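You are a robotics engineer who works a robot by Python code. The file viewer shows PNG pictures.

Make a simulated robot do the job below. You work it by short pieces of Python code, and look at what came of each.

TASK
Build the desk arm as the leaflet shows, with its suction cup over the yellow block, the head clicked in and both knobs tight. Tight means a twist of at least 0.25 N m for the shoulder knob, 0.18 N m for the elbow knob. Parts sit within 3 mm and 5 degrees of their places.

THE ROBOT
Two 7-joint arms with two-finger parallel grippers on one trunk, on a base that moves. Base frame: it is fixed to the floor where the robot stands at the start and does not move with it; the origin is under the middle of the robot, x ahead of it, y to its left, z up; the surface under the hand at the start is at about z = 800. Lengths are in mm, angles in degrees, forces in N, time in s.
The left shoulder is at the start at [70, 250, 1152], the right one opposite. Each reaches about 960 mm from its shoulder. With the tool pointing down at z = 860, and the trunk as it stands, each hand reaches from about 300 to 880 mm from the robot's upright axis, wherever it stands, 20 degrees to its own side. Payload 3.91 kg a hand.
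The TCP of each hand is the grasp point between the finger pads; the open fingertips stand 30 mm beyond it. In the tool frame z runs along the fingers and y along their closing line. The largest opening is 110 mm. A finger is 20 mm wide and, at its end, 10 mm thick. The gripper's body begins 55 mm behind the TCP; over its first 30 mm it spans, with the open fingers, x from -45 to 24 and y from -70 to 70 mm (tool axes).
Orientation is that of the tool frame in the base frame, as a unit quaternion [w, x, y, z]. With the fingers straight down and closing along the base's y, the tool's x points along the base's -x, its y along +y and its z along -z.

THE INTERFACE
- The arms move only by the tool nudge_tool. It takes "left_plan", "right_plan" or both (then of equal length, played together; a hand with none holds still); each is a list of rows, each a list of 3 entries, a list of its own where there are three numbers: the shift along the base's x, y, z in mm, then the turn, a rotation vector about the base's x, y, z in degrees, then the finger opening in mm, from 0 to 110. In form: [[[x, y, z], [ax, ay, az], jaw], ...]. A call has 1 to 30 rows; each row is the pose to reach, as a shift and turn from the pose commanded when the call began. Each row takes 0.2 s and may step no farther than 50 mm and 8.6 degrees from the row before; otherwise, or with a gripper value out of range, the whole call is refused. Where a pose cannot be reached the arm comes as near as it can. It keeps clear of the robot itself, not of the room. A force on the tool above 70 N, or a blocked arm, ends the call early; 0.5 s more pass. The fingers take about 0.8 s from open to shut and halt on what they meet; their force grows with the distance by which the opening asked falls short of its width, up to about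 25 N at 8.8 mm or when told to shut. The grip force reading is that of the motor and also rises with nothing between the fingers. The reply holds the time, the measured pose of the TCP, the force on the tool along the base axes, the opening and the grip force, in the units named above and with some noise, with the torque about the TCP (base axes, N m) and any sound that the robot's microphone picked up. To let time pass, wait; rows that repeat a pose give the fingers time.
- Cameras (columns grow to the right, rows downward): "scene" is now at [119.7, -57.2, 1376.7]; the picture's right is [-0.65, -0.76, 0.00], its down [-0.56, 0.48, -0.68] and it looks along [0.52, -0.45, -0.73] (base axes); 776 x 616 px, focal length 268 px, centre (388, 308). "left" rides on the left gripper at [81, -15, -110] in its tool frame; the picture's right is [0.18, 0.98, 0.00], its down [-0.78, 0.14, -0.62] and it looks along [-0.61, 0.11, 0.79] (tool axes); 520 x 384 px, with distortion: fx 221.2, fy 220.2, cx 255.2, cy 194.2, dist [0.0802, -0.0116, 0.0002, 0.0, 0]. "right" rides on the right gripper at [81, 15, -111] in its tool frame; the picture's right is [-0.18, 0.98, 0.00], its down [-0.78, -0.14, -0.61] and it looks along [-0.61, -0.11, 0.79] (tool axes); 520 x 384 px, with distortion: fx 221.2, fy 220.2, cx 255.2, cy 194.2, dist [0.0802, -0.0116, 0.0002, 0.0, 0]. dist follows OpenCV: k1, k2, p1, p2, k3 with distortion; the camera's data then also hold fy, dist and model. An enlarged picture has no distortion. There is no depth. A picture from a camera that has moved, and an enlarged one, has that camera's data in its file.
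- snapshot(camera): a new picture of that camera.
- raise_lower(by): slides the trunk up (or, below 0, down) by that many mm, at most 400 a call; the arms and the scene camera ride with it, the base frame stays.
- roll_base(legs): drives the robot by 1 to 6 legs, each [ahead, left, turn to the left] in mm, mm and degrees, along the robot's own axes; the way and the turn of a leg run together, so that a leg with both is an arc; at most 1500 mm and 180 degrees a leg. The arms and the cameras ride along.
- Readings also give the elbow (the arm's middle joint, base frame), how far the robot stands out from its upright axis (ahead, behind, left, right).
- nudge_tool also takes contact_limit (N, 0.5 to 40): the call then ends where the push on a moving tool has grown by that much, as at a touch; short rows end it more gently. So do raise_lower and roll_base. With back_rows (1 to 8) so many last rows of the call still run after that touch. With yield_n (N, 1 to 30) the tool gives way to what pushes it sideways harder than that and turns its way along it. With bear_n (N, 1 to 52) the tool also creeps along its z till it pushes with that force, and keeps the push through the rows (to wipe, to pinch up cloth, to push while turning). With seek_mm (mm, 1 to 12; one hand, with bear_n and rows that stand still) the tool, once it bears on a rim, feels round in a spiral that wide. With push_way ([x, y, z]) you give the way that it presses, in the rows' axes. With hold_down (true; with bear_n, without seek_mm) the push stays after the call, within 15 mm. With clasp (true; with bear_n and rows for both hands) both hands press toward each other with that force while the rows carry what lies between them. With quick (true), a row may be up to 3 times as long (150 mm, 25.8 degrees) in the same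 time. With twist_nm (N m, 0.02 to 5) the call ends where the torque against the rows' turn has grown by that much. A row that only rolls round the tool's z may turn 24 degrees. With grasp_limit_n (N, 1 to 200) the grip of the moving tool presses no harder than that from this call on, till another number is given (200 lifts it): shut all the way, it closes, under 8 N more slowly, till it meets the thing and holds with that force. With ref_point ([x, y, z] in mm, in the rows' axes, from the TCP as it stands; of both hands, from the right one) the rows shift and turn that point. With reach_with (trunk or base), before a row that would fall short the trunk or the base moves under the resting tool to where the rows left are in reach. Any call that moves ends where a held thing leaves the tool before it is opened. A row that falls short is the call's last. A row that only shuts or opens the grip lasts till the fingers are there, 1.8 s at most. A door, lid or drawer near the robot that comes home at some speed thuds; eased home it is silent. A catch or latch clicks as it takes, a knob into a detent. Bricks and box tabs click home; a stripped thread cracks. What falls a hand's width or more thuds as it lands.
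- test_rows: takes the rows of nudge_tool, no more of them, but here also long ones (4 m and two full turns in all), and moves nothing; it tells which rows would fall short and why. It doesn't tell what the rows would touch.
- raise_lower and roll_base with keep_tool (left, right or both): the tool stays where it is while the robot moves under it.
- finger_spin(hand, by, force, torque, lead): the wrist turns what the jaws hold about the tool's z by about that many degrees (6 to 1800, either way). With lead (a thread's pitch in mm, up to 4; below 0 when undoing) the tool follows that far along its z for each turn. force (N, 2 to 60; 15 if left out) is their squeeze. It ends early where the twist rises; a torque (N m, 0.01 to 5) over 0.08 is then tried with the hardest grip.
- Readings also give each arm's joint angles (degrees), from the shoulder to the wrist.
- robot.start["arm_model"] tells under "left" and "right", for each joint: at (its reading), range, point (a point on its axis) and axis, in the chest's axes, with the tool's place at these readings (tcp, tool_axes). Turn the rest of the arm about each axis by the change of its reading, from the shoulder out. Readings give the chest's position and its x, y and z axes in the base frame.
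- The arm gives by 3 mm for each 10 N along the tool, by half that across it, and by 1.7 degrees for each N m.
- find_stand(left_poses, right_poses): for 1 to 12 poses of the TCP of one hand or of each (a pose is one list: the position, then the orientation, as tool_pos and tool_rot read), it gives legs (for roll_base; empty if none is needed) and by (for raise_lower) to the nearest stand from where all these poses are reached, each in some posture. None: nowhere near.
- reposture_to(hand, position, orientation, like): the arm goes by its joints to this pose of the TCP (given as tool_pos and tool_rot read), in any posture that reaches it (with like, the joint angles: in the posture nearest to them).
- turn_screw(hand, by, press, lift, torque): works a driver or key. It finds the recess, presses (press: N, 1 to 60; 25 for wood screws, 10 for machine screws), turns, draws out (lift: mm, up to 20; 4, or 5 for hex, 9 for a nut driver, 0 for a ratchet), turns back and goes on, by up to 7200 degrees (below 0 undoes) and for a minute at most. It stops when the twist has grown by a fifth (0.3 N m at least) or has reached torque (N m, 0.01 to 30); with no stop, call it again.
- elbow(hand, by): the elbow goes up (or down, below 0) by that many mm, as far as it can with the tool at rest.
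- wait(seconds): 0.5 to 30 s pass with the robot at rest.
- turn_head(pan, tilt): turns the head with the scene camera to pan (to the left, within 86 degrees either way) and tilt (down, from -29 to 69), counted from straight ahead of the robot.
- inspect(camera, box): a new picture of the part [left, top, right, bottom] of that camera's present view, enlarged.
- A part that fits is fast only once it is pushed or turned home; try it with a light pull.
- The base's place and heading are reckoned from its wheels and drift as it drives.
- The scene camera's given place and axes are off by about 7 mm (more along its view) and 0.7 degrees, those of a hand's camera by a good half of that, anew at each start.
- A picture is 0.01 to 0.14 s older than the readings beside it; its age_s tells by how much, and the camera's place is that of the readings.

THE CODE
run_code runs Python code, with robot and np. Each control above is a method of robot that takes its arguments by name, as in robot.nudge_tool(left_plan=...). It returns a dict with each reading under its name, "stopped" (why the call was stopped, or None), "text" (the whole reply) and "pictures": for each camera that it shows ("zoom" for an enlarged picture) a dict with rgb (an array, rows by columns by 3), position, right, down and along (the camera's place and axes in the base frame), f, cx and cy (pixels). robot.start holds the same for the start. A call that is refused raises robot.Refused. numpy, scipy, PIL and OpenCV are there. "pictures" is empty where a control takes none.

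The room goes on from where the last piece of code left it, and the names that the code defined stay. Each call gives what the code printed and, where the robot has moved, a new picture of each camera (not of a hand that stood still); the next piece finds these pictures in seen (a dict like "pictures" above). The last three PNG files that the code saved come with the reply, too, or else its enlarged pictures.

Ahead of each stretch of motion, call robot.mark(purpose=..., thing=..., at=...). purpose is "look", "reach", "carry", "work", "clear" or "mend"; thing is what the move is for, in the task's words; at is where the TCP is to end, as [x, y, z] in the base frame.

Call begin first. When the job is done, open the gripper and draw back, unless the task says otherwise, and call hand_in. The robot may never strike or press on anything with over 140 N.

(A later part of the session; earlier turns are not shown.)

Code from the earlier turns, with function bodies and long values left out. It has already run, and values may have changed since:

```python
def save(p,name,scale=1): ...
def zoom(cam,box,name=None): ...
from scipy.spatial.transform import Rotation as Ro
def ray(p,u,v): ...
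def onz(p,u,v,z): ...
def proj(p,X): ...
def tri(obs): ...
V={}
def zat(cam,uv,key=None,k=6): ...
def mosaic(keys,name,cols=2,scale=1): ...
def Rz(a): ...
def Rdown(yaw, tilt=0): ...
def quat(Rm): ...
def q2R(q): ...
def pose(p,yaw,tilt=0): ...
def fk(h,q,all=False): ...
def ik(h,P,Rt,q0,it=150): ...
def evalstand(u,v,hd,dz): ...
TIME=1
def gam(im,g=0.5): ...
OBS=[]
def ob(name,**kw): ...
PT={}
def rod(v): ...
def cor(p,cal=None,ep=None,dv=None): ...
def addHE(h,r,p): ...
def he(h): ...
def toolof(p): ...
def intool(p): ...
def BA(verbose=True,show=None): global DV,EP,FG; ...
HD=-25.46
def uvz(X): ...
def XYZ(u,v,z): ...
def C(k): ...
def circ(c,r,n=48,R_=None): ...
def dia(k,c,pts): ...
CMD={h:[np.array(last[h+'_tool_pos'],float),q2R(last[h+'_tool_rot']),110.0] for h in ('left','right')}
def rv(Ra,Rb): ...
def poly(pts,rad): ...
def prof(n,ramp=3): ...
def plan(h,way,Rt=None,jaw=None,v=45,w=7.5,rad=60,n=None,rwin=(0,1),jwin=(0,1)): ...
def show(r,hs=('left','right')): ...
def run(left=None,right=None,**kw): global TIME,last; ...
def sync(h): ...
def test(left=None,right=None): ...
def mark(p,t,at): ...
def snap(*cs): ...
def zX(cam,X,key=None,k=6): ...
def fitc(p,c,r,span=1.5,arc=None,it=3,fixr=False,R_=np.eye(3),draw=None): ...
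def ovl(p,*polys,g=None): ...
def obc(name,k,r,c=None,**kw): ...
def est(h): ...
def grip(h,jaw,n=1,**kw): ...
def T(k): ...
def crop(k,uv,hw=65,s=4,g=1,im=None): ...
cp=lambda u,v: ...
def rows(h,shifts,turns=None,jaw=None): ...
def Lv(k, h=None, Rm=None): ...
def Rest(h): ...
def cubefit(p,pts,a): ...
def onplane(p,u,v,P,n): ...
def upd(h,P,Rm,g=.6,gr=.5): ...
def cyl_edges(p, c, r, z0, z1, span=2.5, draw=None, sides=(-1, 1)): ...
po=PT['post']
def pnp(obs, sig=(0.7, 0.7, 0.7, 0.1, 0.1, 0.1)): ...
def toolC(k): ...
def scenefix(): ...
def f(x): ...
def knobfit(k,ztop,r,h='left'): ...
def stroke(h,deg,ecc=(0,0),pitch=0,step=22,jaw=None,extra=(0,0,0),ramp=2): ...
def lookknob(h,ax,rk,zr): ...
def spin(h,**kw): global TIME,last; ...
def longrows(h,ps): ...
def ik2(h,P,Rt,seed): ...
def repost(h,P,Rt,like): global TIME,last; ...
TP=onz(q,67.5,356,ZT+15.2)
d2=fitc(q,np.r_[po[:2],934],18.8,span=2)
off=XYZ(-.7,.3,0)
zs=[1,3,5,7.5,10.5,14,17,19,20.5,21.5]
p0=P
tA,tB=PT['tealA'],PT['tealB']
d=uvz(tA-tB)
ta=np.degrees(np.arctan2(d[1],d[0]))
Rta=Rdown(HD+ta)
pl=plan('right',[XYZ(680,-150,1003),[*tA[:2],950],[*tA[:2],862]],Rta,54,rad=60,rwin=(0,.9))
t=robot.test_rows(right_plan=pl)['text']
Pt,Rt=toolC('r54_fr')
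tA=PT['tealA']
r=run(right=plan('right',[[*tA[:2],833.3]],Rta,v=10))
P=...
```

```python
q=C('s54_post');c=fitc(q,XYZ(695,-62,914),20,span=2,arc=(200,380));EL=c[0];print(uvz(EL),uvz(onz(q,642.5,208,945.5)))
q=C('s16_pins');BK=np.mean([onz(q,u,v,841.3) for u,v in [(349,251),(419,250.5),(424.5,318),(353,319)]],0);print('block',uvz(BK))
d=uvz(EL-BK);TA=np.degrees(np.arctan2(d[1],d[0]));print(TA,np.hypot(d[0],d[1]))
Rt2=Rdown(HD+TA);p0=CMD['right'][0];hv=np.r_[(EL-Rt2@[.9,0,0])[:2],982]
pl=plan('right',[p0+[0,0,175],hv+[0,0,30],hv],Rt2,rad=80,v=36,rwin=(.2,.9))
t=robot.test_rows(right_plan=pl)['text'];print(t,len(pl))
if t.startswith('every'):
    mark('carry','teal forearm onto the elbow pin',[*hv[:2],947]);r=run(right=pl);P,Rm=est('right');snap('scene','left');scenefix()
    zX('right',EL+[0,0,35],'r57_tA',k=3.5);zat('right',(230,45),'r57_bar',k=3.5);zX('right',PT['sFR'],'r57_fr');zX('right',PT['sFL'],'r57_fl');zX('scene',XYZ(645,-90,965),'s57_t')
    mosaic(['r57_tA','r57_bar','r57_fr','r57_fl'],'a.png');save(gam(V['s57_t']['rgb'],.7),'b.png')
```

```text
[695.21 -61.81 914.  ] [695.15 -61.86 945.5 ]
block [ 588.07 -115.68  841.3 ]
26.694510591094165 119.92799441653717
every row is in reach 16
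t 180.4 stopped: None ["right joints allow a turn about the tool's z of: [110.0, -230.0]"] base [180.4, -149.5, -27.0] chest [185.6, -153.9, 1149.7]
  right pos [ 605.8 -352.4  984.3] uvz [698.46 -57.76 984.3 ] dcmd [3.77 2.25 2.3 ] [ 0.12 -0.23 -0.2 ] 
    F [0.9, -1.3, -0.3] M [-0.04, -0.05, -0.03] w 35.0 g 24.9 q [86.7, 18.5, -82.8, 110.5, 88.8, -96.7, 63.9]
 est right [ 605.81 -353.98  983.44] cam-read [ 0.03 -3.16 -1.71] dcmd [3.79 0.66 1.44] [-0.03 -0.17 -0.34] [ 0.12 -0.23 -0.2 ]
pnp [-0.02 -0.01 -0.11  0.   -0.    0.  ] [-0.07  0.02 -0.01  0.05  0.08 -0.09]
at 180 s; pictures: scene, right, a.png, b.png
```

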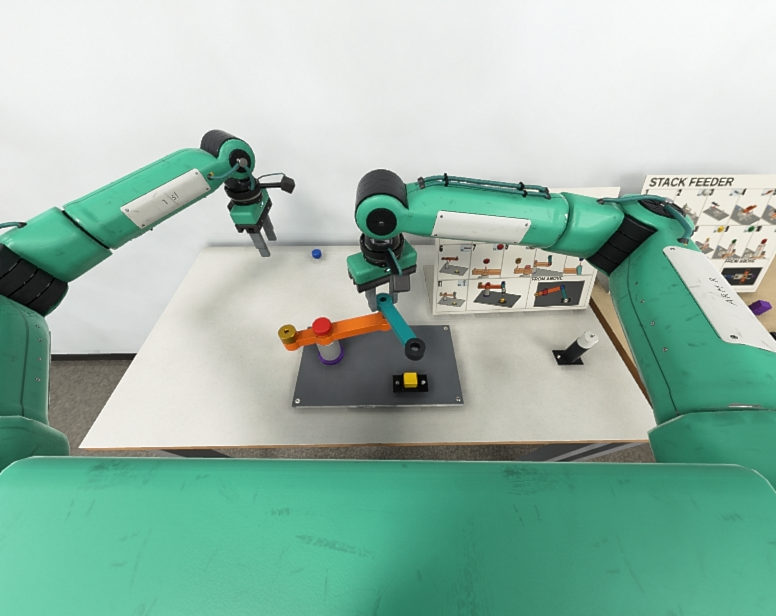

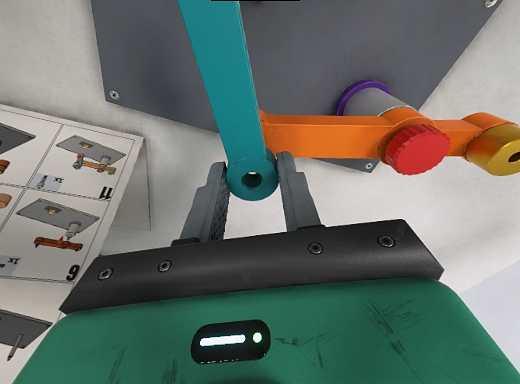

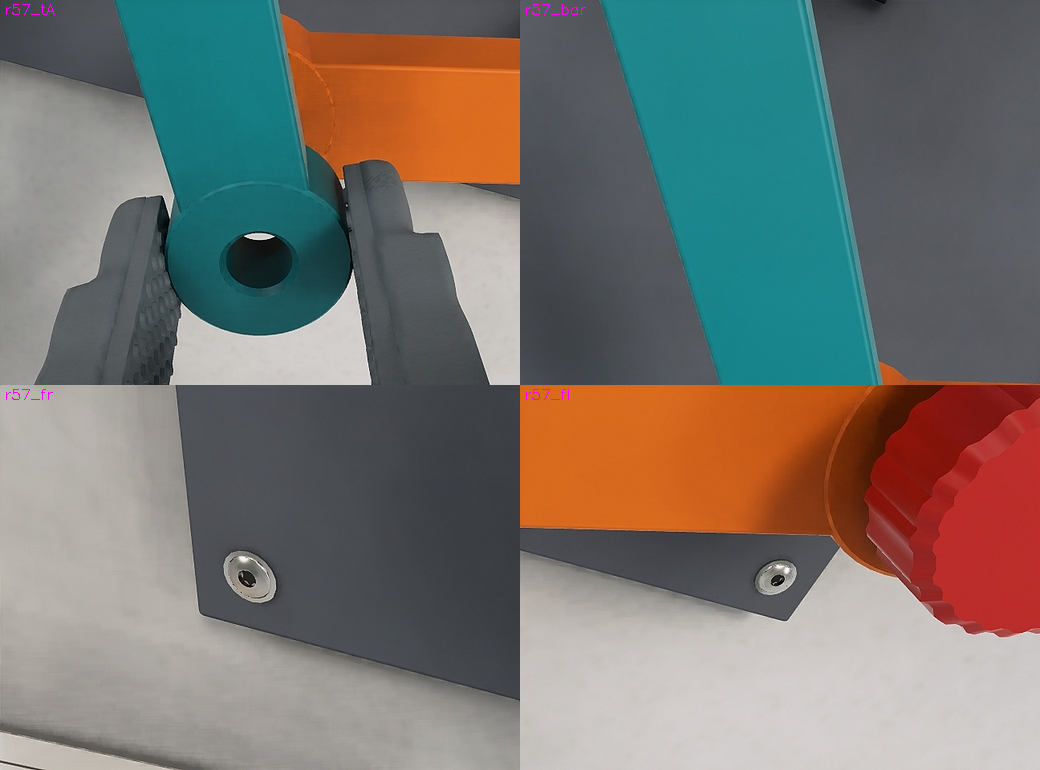

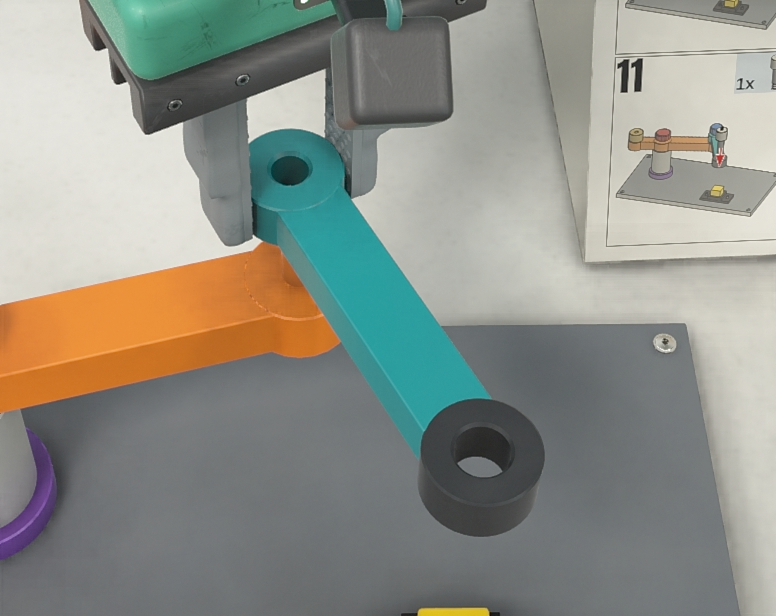

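```python
pnp([('r57_fl',PT['sFL'],(259,195.5)),('r57_fr',PT['sFR'],(247,193.5))],sig=(1,1,1,.1,.1,.1));Pt,Rt=toolC('r57_fl');print(uvz(Pt),rv(Rt2,Rt))
p=T('r57_tA');hA=fitc(p,onz(p,258.5,263,12.3),7.5,span=.6);print(hA,'hand',uvz(Pt+Rt@hA[0]-EL))
q=C('s57_t');zA=(Pt+Rt@hA[0])[2];im=gam(q['rgb'],.7)
a=fitc(q,onz(q,290,170,zA),7.5,span=.6,draw=im);b=fitc(q,onz(q,482,452,zA+.6),17.9,span=1.5,arc=(230,440),draw=im);print(uvz(a[0]-EL),a[1:],uvz(b[0]-BK),b[1:])
d=uvz(a[0]-b[0]);print(np.degrees(np.arctan2(d[1],d[0])),np.hypot(d[0],d[1]))
p2=C('r57_tA');im2=p2['rgb'].copy();c=fitc(p2,EL,20,span=1.5,arc=(55,150),fixr=True,draw=im2);print('disc by hand',uvz(c[0]-EL))
zX('right',po+[0,0,7],'r57_red',k=4);p2=C('r57_red');c2=fitc(p2,np.r_[po[:2],935],18.8,span=2);print('red',uvz(tri([(p2,*proj(p2,c2[0])),(C('s48_post'),*proj(C('s48_post'),d2[0]))])[0]))
save(im,'a.png');save(im2,'b.png')
```

```text
pnp [ 1.25 -0.48  0.04  0.01  0.07  0.06] [ 0.05  0.09  0.13 -0.14]
[699.08 -59.35 982.24] [ 0.06 -0.17 -0.35]
(array([ 1.04,  0.17, 12.3 ]), np.float64(7.530187500504209), np.float64(0.040314702895971166)) hand [ 2.89  2.18 55.93]
[ 3.2   2.59 55.93] (np.float64(7.430447709315463), np.float64(0.14134116221811732)) [  2.33   1.01 129.23] (np.float64(17.907449533966055), np.float64(0.05358607793599468))
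27.17706063229469 121.41824584662008
disc by hand [ 1.07 -0.31  0.  ]
red [663.09  64.35 933.7 ]
at 180 s; pictures: a.png, b.png
```

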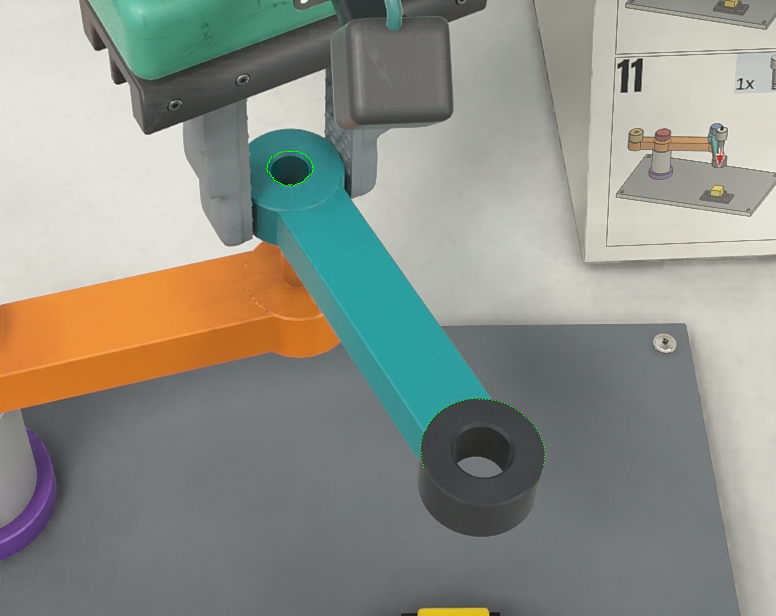

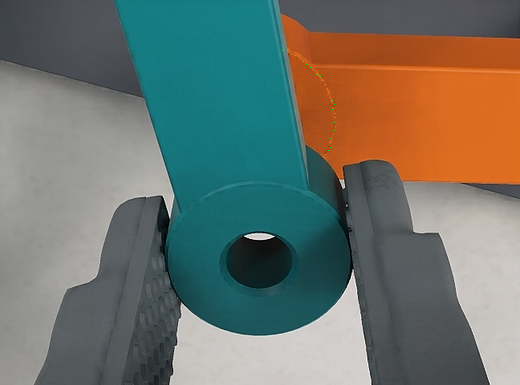

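```python
CMD['right'][0]=Pt.copy()
off=XYZ(-2.2,-2.4,0);zs=[1,3.5,7,11,14.5,17,19.5,22.5,26,29.5,32.5,34.5,36,37]
r=run(right=rows('right',[off+[0,0,-z] for z in zs],[[0,.05,-.55]]*len(zs)),contact_limit=10);P,Rm=est('right');snap('scene');scenefix()
def lookteal(zA=934.3,zB=935):
    k=f's{TIME}_t';zX('scene',XYZ(645,-90,925),k);q=C(k);im=gam(q['rgb'],.7)
    b=fitc(q,np.r_[BK[:2],zB],17.9,span=5,arc=(230,440),draw=None,it=4);b=fitc(q,b[0],17.9,span=1,arc=(230,440),draw=im);d=uvz(EL-b[0]);print('ring-block',uvz(b[0]-BK),b[1:],'ang',np.degrees(np.arctan2(d[1],d[0])),np.hypot(d[0],d[1]));save(im,'b.png');return b[0]
lookteal();zX('right',EL+[0,0,22],'r58_tA',k=3.5);zat('right',(230,45),'r58_bar',k=3.5);mosaic(['r58_tA','r58_bar'],'a.png')
```

```text
t 183.4 stopped: None ["right joints allow a turn about the tool's z of: [110.0, -230.0]"] base [180.4, -149.4, -27.0] chest [185.1, -152.0, 1150.5]
  right pos [ 600.8 -355.3  947.6] uvz [695.19 -62.52 947.6 ] dcmd [-1.86  0.03  2.36] [ 0.11 -0.16  0.12] 
    F [2.1, 2.4, 7.3] M [0.02, -0.05, -0.02] w 35.0 g 25.1 q [84.3, 19.4, -85.7, 111.3, 85.6, -93.9, 64.0]
 est right [ 600.77 -355.96  948.14] cam-read [-0.07 -1.32  1.09] dcmd [-1.89 -0.63  2.91] [ 0.12 -0.1  -0.04] [ 0.11 -0.16  0.12]
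pnp [-0.01  0.01 -0.11 -0.   -0.    0.  ] [-0.03 -0.02  0.08  0.17 -0.07 -0.16]
ring-block [-0.65 -1.74 93.7 ] (np.float64(17.94292692834183), np.float64(0.06979458117728932)) ang 27.290926952344783 121.301591164716
at 183 s; pictures: scene, right, b.png, a.png
```

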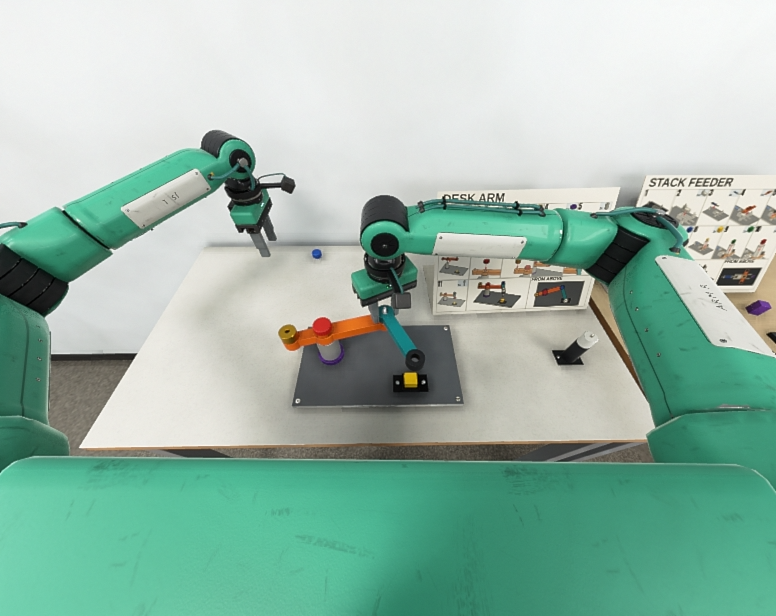

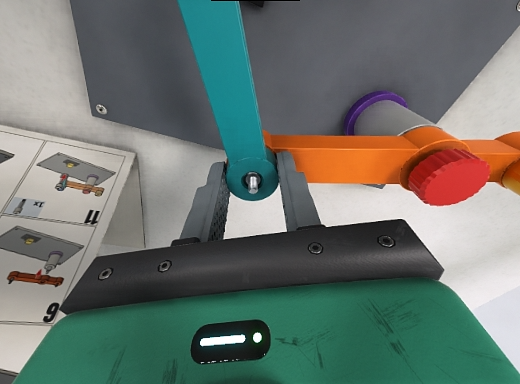

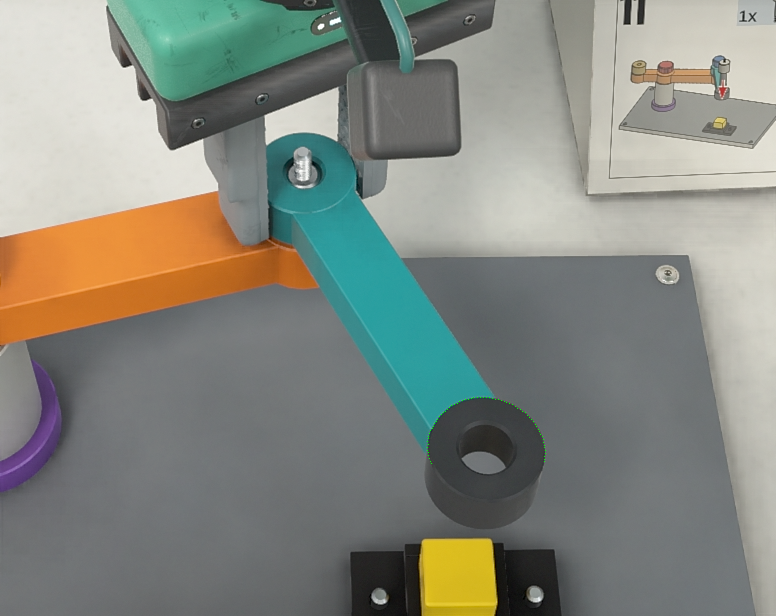

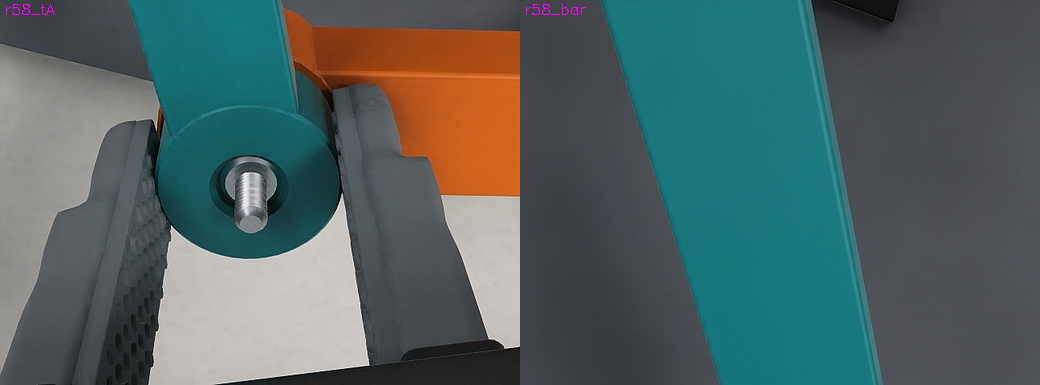

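```python
r=run(right=rows('right',[[.2,.2,.8],[.3,.3,1.5]],[[0,0,-.35],[0,0,-.65]]));P,Rm=est('right');snap('scene');scenefix();RG=lookteal();print(uvz(RG))
pbl=PT['blue'];zX('scene',pbl,'s59_blue');print(proj(C('s59_blue'),pbl));save(crop('s59_blue',(388,308),hw=65,s=3),'a.png')
```

```text
t 183.9 stopped: None ["right joints allow a turn about the tool's z of: [110.0, -230.0]"] base [180.4, -149.5, -27.0] chest [185.6, -152.3, 1150.4]
  right pos [ 600.7 -355.3  947.6] uvz [695.1  -62.57 947.6 ] dcmd [-2.26 -0.27  0.86] [ 0.34 -0.05  0.31] 
    F [2.5, 2.6, 4.8] M [0.0, -0.04, 0.08] w 35.0 g 25.1 q [84.3, 19.4, -85.6, 111.4, 85.6, -93.9, 64.6]
 est right [ 600.66 -355.52  947.89] cam-read [-0.08 -0.43  0.57] dcmd [-2.3  -0.49  1.15] [ 0.18 -0.11  0.1 ] [ 0.34 -0.05  0.31]
pnp [-0.01 -0.   -0.07  0.    0.01  0.02] [-0.01 -0.09  0.04  0.2  -0.04 -0.13]
ring-block [-1.23 -0.95 93.7 ] (np.float64(17.952340382821788), np.float64(0.05139582950485)) ang 26.83599485758045 121.45605435742641
[ 586.84 -116.64  935.  ]
[387.9  308.75]
at 184 s; pictures: scene, b.png, a.png
```

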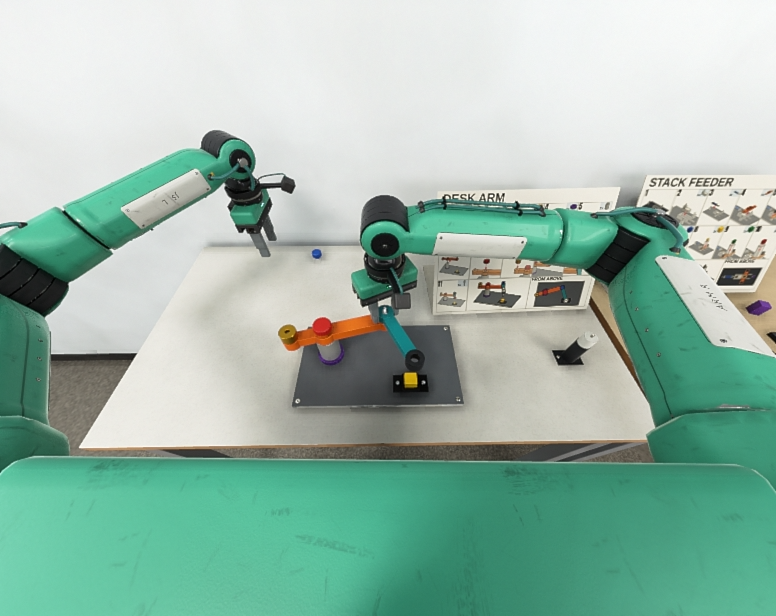

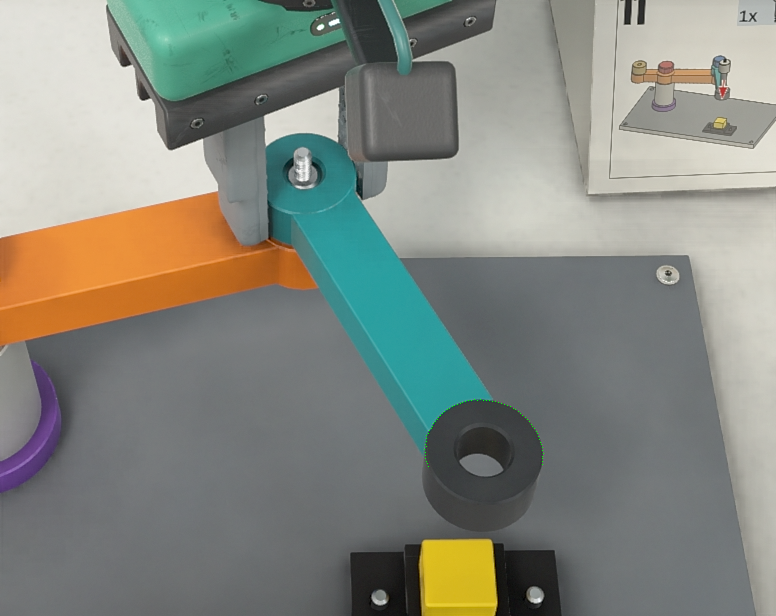

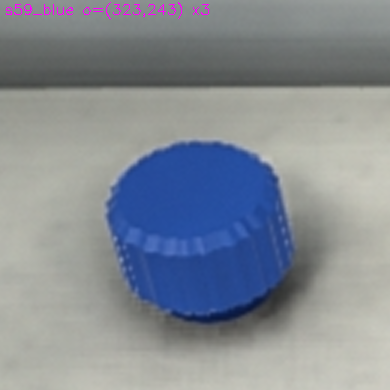

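```python
p0=CMD['right'][0];ph=PT['head'];Rh=Rdown(HD+15)
mark('clear','teal forearm',[*ph[:2],950])
r=run(right=rows('right',[[.3,.3,z] for z in (1.2,1.2,9,25,42,52)],jaw=[0,52,52,52,52,52]));upd('right',*est('right'),.6,.5)
zX('right',EL+[0,0,22],'r60_tA',k=5);zX('right',PT['sFR'],'r60_fr');zX('right',PT['sFL'],'r60_fl')
r=run(right=plan('right',[XYZ(660,-420,1005),[*ph[:2],990],[*ph[:2],950]],Rh,56,rad=40));upd('right',*est('right'),.5,.5)
zX('right',ph-[0,0,15],'r61_head',k=3.5)
Rbl=Rdown(HD+90);pl=plan('left',[XYZ(995,160,920),XYZ(1005,151,866)],Rbl,52,rad=40,v=36)
if not r['stopped']:
    mark('reach','blue elbow knob',[*pbl[:2],836.5]);r=run(left=pl);P,Rm=est('left');snap('scene');scenefix();print(r['stands out'])
    zX('left',pbl,'l62_blue',k=3.5);p=Lv('l62_blue',Rm=Rest('left'));im=p['rgb'].copy();c=fitc(p,pbl-P-[0,0,1],14.8,span=2.5,draw=im);print(uvz(c[0]),c[1:]);V['x']=dict(p,rgb=im)
    lookteal();mosaic(['x','r60_tA','r61_head','r60_fr'],'a.png')
```

```text
t 185.8 stopped: None ["right joints allow a turn about the tool's z of: [100.0, -230.0]"] base [180.4, -149.4, -27.0] chest [185.4, -152.9, 1151.7]
  right pos [ 601.  -353.4  996.4] uvz [694.55 -60.72 996.4 ] dcmd [-2.26  1.33 -2.34] [ 0.23  0.06 -0.15] 
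    F [-0.3, 0.0, -0.8] M [0.03, -0.03, -0.01] w 52.5 g 0.2 q [87.8, 18.8, -81.9, 111.0, 90.5, -97.4, 65.4]
 est right [ 600.7  -354.2   996.45] cam-read [-0.6  -1.61  0.1 ] dcmd [-2.56  0.52 -2.29] [ 0.11  0.03 -0.15] [ 0.23  0.06 -0.15]
t 189.7 stopped: None ["right joints allow a turn about the tool's z of: [140.0, -190.0]"] base [180.4, -149.5, -27.0] chest [183.2, -154.9, 1152.5]
  right pos [ 375.  -729.2  950.8] uvz [ 652.05 -497.18  950.8 ] dcmd [-0.58  0.37  0.8 ] [ 0.34 -0.03  0.02] 
    F [-0.4, -0.1, 0.1] M [-0.02, -0.02, 0.0] w 55.1 g 0.1 q [76.1, 84.2, -77.0, 123.3, 88.5, -89.9, 22.6]
 est right [ 374.23 -730.03  950.46] cam-read [-1.53 -1.66 -0.69] dcmd [-1.35 -0.46  0.46] [ 0.16 -0.12  0.03] [ 0.34 -0.03  0.02]
t 192.2 stopped: None ["left joints allow a turn about the tool's z of: [110.0, -230.0]"] base [180.4, -149.5, -27.0] chest [184.4, -155.4, 1152.0]
  left pos [ 973.3 -294.3  866.4] uvz [1005.29  152.68  866.4 ] dcmd [0.99 1.39 0.4 ] [-0.22  0.13 -0.12] 
    F [0.0, -1.4, 0.5] M [0.01, 0.01, -0.03] w 52.1 g 0.0 q [78.3, 24.1, -80.5, 54.3, -101.2, 87.2, -59.2]
 est left [ 972.87 -294.12  865.92] cam-read [-0.87  0.37 -0.96] dcmd [ 0.55  1.58 -0.08] [-0.04  0.21 -0.11] [-0.22  0.13 -0.12]
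pnp [-0.03 -0.01 -0.09 -0.   -0.    0.01] [-0.09  0.04 -0.06 -0.04  0.16 -0.  ]
[828.0, 290.0, 472.0, 721.0]
[ 12.18  -0.47 -46.76] (np.float64(14.821927650627906), np.float64(0.2050330463142167))
ring-block [-4.12  0.27 93.7 ] (np.float64(17.658600245428037), np.float64(0.05734266053583781)) ang 25.722726528552517 123.50702750051865
at 192 s; pictures: scene, right, left, b.png, a.png
```

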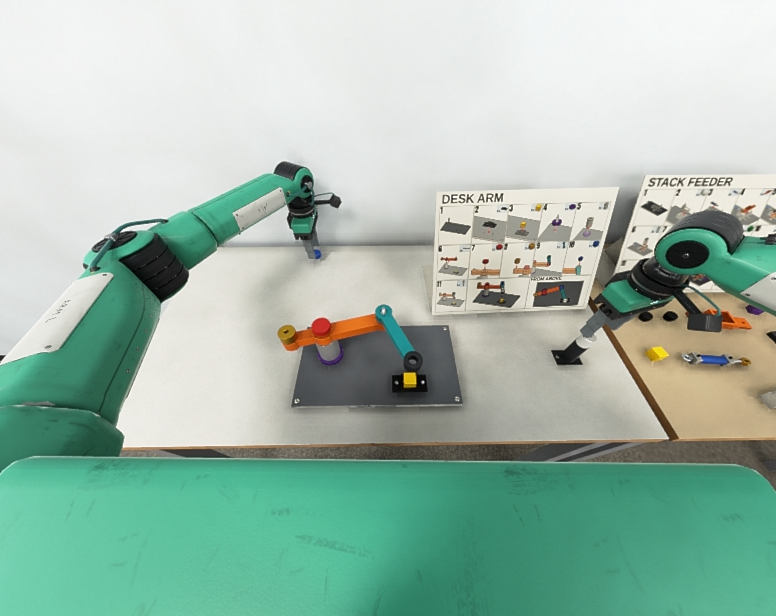

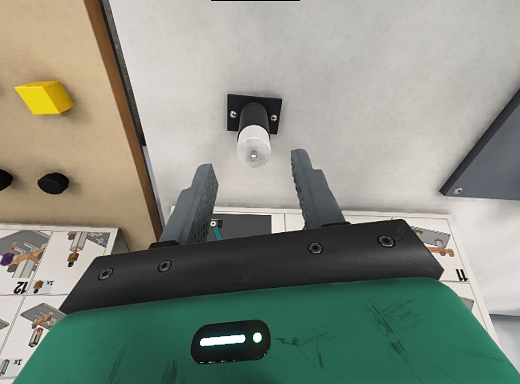

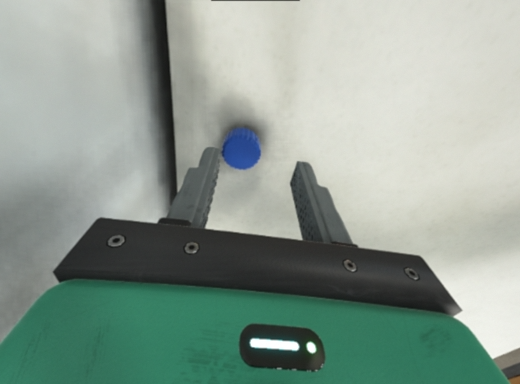

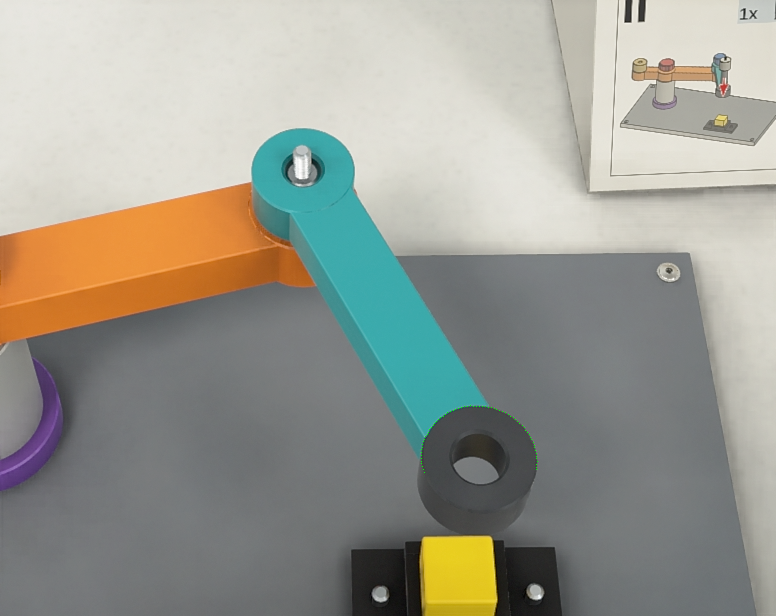

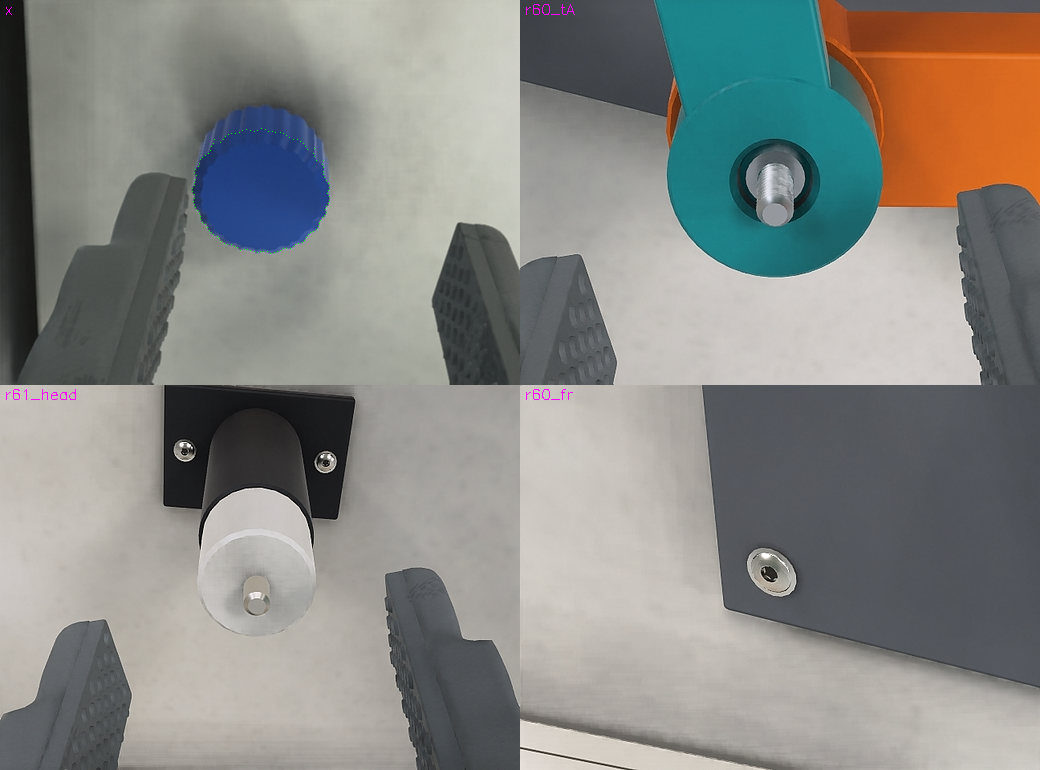

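```python
upd('left',P,Rm,0,.8);p0=CMD['left'][0];s=XYZ(12.0,-.4,0)
r=run(left=plan('left',[p0+s+[0,0,-13],p0+s+[0,0,-29.2]],Rbl,46,v=5,rad=6),contact_limit=3)
if not r['stopped']:
    grip('left',0,2);P,Rm=est('left');k=f'l{TIME}_blue';zX('left',pbl,k,k=3.5);kc=knobfit(k,P[2]-820.2,14.8);save(V['x'],'a.png',2);zpk=P[2]
```

```text
t 194.6 stopped: None ["left joints allow a turn about the tool's z of: [110.0, -240.0]"] base [180.4, -149.5, -27.0] chest [184.4, -155.4, 1152.0]
  left pos [ 982.7 -300.5  836.5] uvz [1016.44  151.13  836.5 ] dcmd [-0.28  0.71 -0.3 ] [-0.19 -0.12 -0.12] 
    F [-0.3, 0.0, -1.3] M [-0.02, 0.02, -0.01] w 46.1 g 0.0 q [76.7, 21.4, -81.1, 48.4, -101.9, 84.3, -62.1]
t 195.4 stopped: None ["left joints allow a turn about the tool's z of: [110.0, -240.0]"] base [180.4, -149.5, -27.0] chest [184.5, -155.4, 1152.0]
  left pos [ 983.2 -300.5  836.3] uvz [1016.9   151.34  836.3 ] dcmd [ 0.22  0.71 -0.5 ] [ 0.06 -0.1  -0.12] 
    F [0.3, 0.6, -0.5] M [0.0, -0.03, -0.01] w 29.0 g 24.7 q [76.8, 21.2, -81.2, 48.1, -101.9, 84.3, -62.3]
 est left [ 983.39 -299.84  836.78] cam-read [0.38 1.32 0.95] dcmd [ 0.41  1.38 -0.02] [ 0.05 -0.04 -0.14] [ 0.06 -0.1  -0.12]
knob in tool (array([ 0.14,  0.19, 17.58]), np.float64(14.752618815085942), np.float64(0.2510387891607522)) (array([ 1.36,  1.49, 16.58]), np.float64(13.240689467503412), np.float64(0.15078132896030283))
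at 195 s; pictures: scene, left, a.png
```

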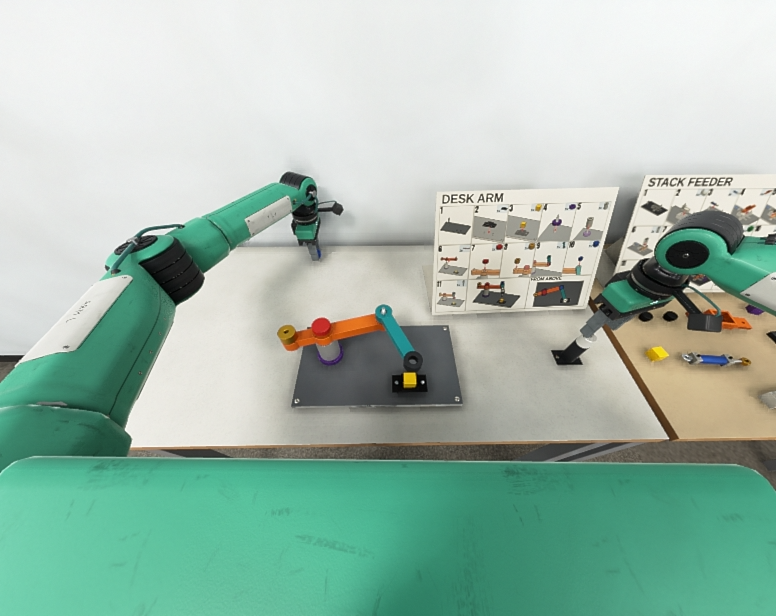

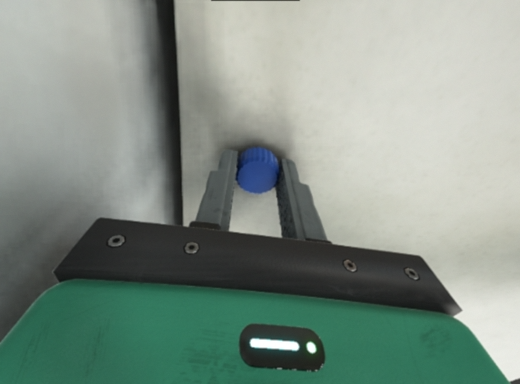

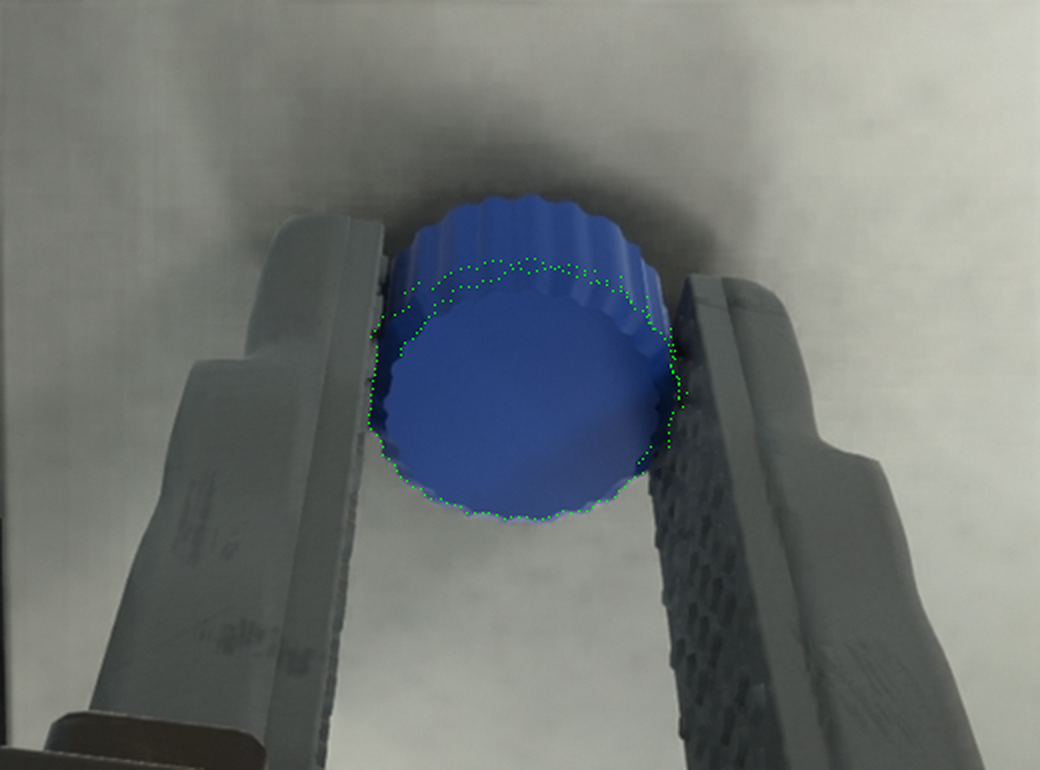

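```python
pnp([('r60_fr',PT['sFR'],(249,189))],sig=(.8,.8,.8,.1,.1,.1))
ST,e=tri([(C('r60_tA'),255,213.5),(C('s62_t'),302,150.5)]);print(uvz(ST),e,uvz(onz(C('r60_tA'),255,213.5,945.5)),uvz(onz(C('s62_t'),302,150.5,945.5)))
upd('left',P,Rm,.5,.5);ST=onz(C('s62_t'),302,150.5,945.5)
Rk3=Rdown(HD+240);hv=np.r_[ST[:2],986.5];p0=CMD['left'][0]
pl=plan('left',[p0+XYZ(-10,0,50),XYZ(780,-20,1020),hv+[0,0,28],hv],Rk3,rad=50,w=8.5,rwin=(.2,.98))
dr=np.array(pl[-1][1])
t=robot.test_rows(left_plan=pl+[[(hv-p0-[0,0,8]).tolist(),Ro.from_matrix(Rz(-a)@rod(np.radians(dr))).as_rotvec(degrees=True).tolist(),0] for a in (100,200,310)])['text'];print(t,len(pl),[uvz(p0+x[0]).round().tolist()+[round(x[1][2])] for x in pl[:10]])
if t.startswith('every'):
    mark('carry','blue elbow knob onto the elbow stud',[*hv[:2],976]);r=run(left=pl);P,Rm=est('left');snap('scene');scenefix()
    zX('left',ST+[0,0,10],'l65_k',k=3.5);knobfit('l65_k',16.5,14.8);zX('scene',ST+XYZ(0,0,10),'s65_k');zX('left',PT['sFR'],'l65_fr');zX('left',PT['pin1'],'l65_pin1');zX('left',PT['sNL'],'l65_nl')
    mosaic(['x','l65_fr','l65_pin1','l65_nl'],'a.png');save(crop('s65_k',(388,308),hw=100,s=4),'b.png')
```

```text
pnp [ 0.71  0.08  0.45 -0.02  0.07  0.02] [0.16 0.02]
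[694.06 -61.94 946.99] [0.17 0.17] [694.72 -61.91 945.5 ] [695.33 -61.77 945.5 ]
every row is in reach 26 [[1016.0, 151.0, 842.0, 0], [1013.0, 151.0, 854.0, 0], [1009.0, 150.0, 871.0, 0], [998.0, 144.0, 887.0, 0], [985.0, 135.0, 899.0, 0], [971.0, 124.0, 908.0, 1], [956.0, 113.0, 917.0, 9], [941.0, 102.0, 925.0, 17], [927.0, 91.0, 934.0, 25], [912.0, 80.0, 943.0, 34]]
t 200.9 stopped: None ["left joints allow a turn about the tool's z of: [320.0, -20.0]"] base [180.4, -149.5, -27.0] chest [184.1, -156.4, 1150.7]
  left pos [ 602.1 -355.4  987.3] uvz [696.41 -62.05 987.3 ] dcmd [ 0.86 -0.72  0.8 ] [-0.    0.    0.12] 
    F [-1.0, -0.6, -1.1] M [0.03, -0.01, 0.02] w 29.0 g 25.3 q [86.2, 21.3, -81.6, 112.4, -90.7, 97.7, 152.3]
 est left [ 602.45 -354.95  986.35] cam-read [ 0.71  0.89 -1.91] dcmd [ 1.21 -0.27 -0.15] [-0.01  0.11  0.2 ] [-0.    0.    0.12]
pnp [-0.06  0.02 -0.09 -0.   -0.01 -0.  ] [-0.05  0.04 -0.03  0.06  0.06 -0.11]
knob in tool (array([ 0.37,  0.09, 17.5 ]), np.float64(14.668218006297378), np.float64(0.2708738446129848)) (array([ 1.15, -1.1 , 16.5 ]), np.float64(13.446823249362462), np.float64(0.06496133127303416))
at 201 s; pictures: scene, left, a.png, b.png
```

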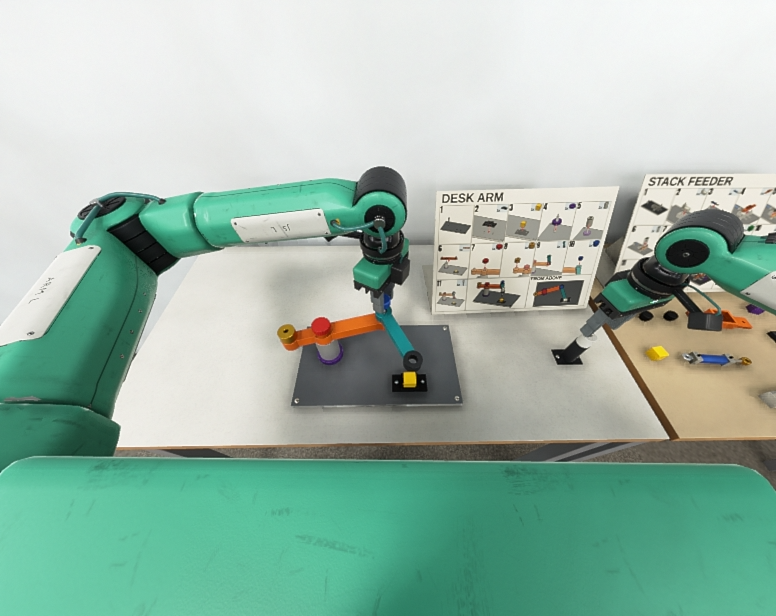

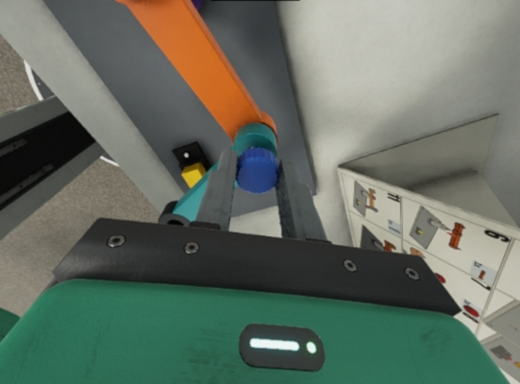

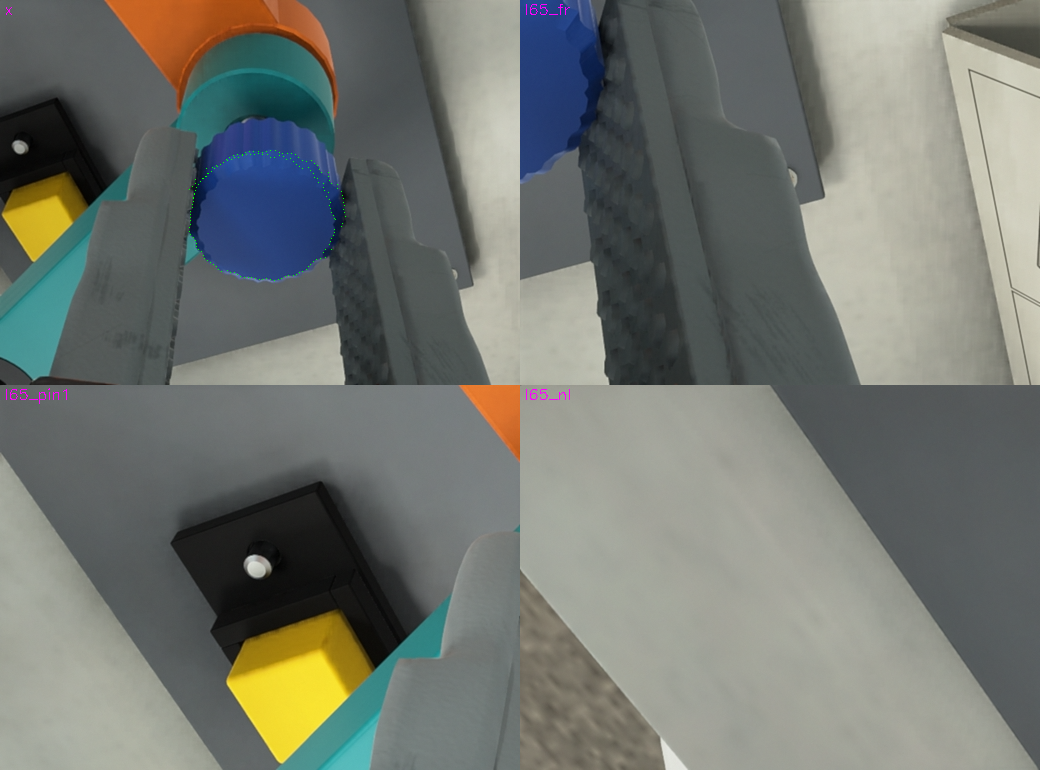

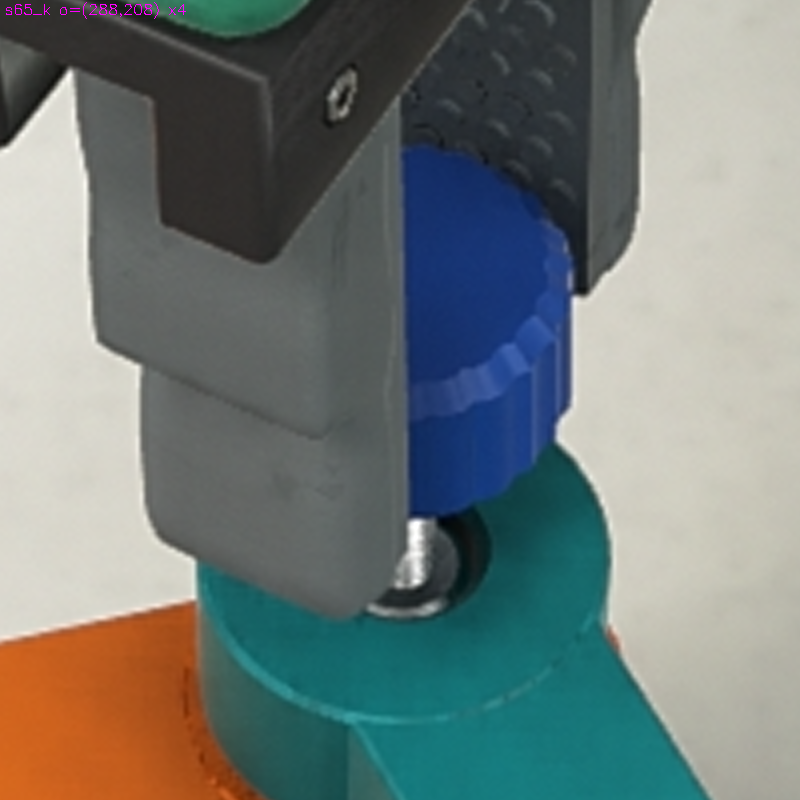

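```python
pnp([('l65_pin1',PT['pin1'],(256.5,183.5))],sig=(.7,.7,.7,.1,.1,.1));Pt,Rt=toolC('l65_k');print(uvz(Pt))
p=C('l65_k');im=p['rgb'].copy();q=C('s65_k');im2=q['rgb'].copy();q0_=C('s62_t')
a=fitc(p,np.r_[ST[:2],934],18,span=1.5,arc=(-40,130),draw=im);b=fitc(q0_,np.r_[ST[:2],934],18,span=1.5,arc=(-110,110));X,e=tri([(p,*proj(p,a[0])),(q0_,*proj(q0_,b[0]))]);print('teal hub',uvz(a[0]),a[1],uvz(b[0]),b[1],uvz(X),e)
a=fitc(p,np.r_[ST[:2],914.3],20,span=1,arc=(-50,20,90,130),draw=im);print('disc',uvz(a[0]),a[1])
c=fitc(q,np.r_[ST[:2],Pt[2]-17.5],14.75,span=2.5,arc=(160,335),fixr=True,draw=im2);print('knob scene',uvz(c[0]),'hand',uvz(Pt+Rt@[.3,.15,17.5]))
print(uvz(tri([(q,*proj(q,c[0])),(p,*proj(T('l65_k'),[.3,.15,17.5]))])[0]),'stud',uvz(ST))
save(im,'a.png',2);save(crop('s65_k',(388,308),hw=100,s=3,im=im2),'b.png')
```

```text
pnp [ 0.06  1.2   0.23 -0.13  0.01 -0.04] [0.02 0.39]
[696.3  -62.24 986.14]
teal hub [693.03 -65.04 934.  ] 19.79351841423732 [696.31 -61.94 934.  ] 17.873757425879464 [693.58 -62.43 938.07] [0.56 0.56]
disc [694.25 -63.23 914.3 ] 19.760055447224463
knob scene [697.51 -61.91 968.64] hand [696.53 -62.11 968.64]
[696.76 -61.79 969.42] stud [695.33 -61.77 945.5 ]
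at 201 s; pictures: a.png, b.png
```

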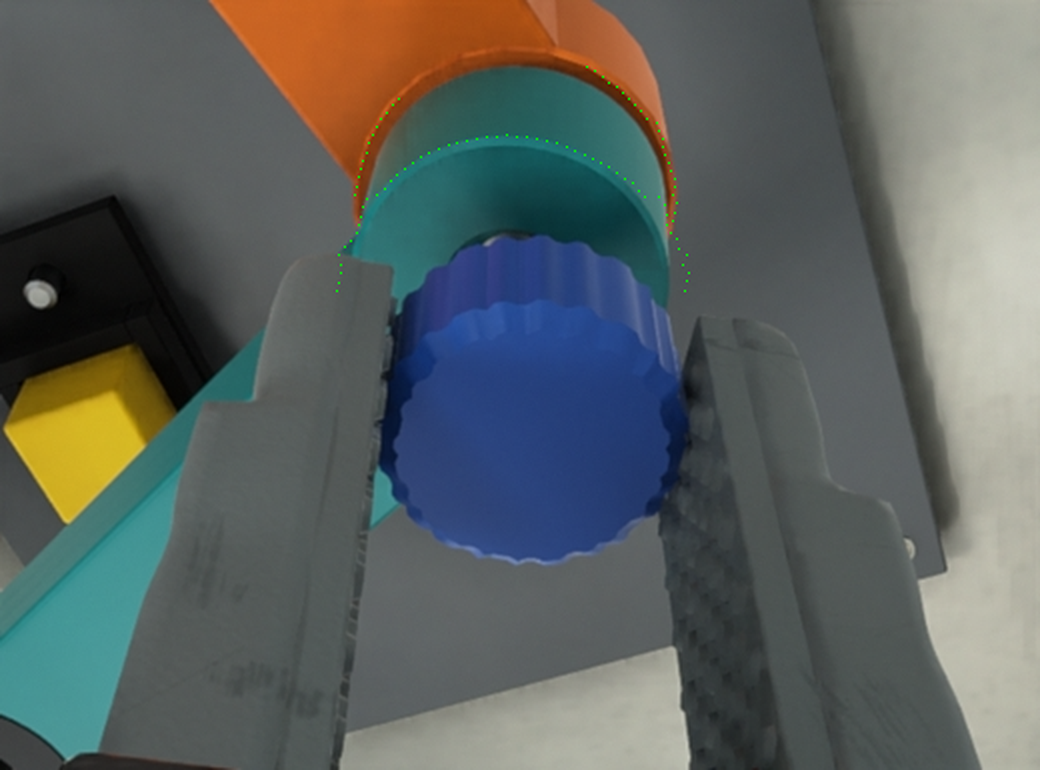

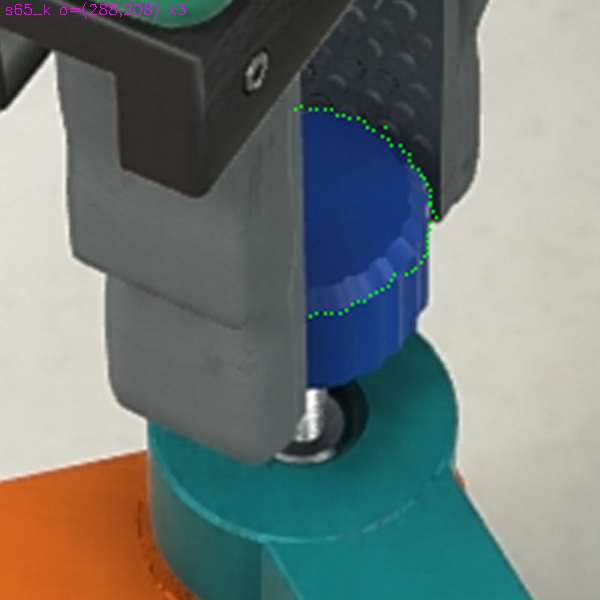

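```python
off=XYZ(-1.8,0,0);zs=[.7,2.5,4,5.5,7,8.5,10,11.5,13,14.5,16]
r=run(left=rows('left',[off+[0,0,-z] for z in zs]),contact_limit=4);P,Rm=est('left');snap('scene');scenefix()
def lookblue():
    k=f'l{TIME}_k';zX('left',ST+[0,0,10],k,k=3.5);p=T(k);im=p['rgb'].copy();c=fitc(p,[0,0,17.5],14.75,span=2.5,draw=im);print('in tool',c);save(im,'a.png')
    ks=f's{TIME}_k';zX('scene',ST+XYZ(0,0,5),ks);q=C(ks);im=q['rgb'].copy();c=fitc(q,np.r_[ST[:2],P[2]-17.2],14.75,span=2,arc=(160,335),fixr=True,draw=im);print('knob',uvz(c[0]),c[1:]);save(crop(ks,(388,308),hw=100,s=3,im=im),'c.png')
    return lookteal()
lookblue()
```

```text
t 203.3 stopped: stopped in row 9 (left hand): the force on the tool changed by as much as was asked; the commanded pose now lies on the row's line, as far along as the tool got ["left joints allow a turn about the tool's z of: [320.0, -20.0]", "stopped in row 9 (left hand): the force on the tool changed by as much as was asked; the commanded pose now lies on the row's line, as far along as the tool got"] base [180.4, -149.5, -27.0] chest [184.0, -156.5, 1150.7]
  left pos [ 600.5 -354.3  976. ] uvz [694.49 -61.75 976.  ] dcmd [ 0.88 -0.39  5.5 ] [-0.    0.    0.12] 
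    F [0.3, -0.1, -0.8] M [-0.02, -0.06, 0.03] w 29.0 g 24.9 q [85.3, 21.4, -82.4, 112.8, -92.0, 97.0, 152.5]
 est left [ 600.38 -354.3   975.14] cam-read [-0.24  0.   -1.73] dcmd [-0.12  0.   -0.86] [-0.06  0.14 -0.01] [0. 0. 0.]
pnp [-0.05  0.01 -0.13 -0.   -0.01 -0.  ] [-0.1   0.08 -0.07 -0.01  0.17 -0.08]
in tool (array([ 0.41,  0.01, 17.5 ]), np.float64(14.585239186213101), np.float64(0.25828686941567724))
knob [694.88 -62.05 957.94] (14.75, np.float64(0.13040570522211592))
ring-block [-4.1   0.19 93.7 ] (np.float64(17.648451880252868), np.float64(0.0788193790882783)) ang 25.761901888746603 123.52278160082555
at 203 s; pictures: scene, left, a.png, c.png, b.png
```

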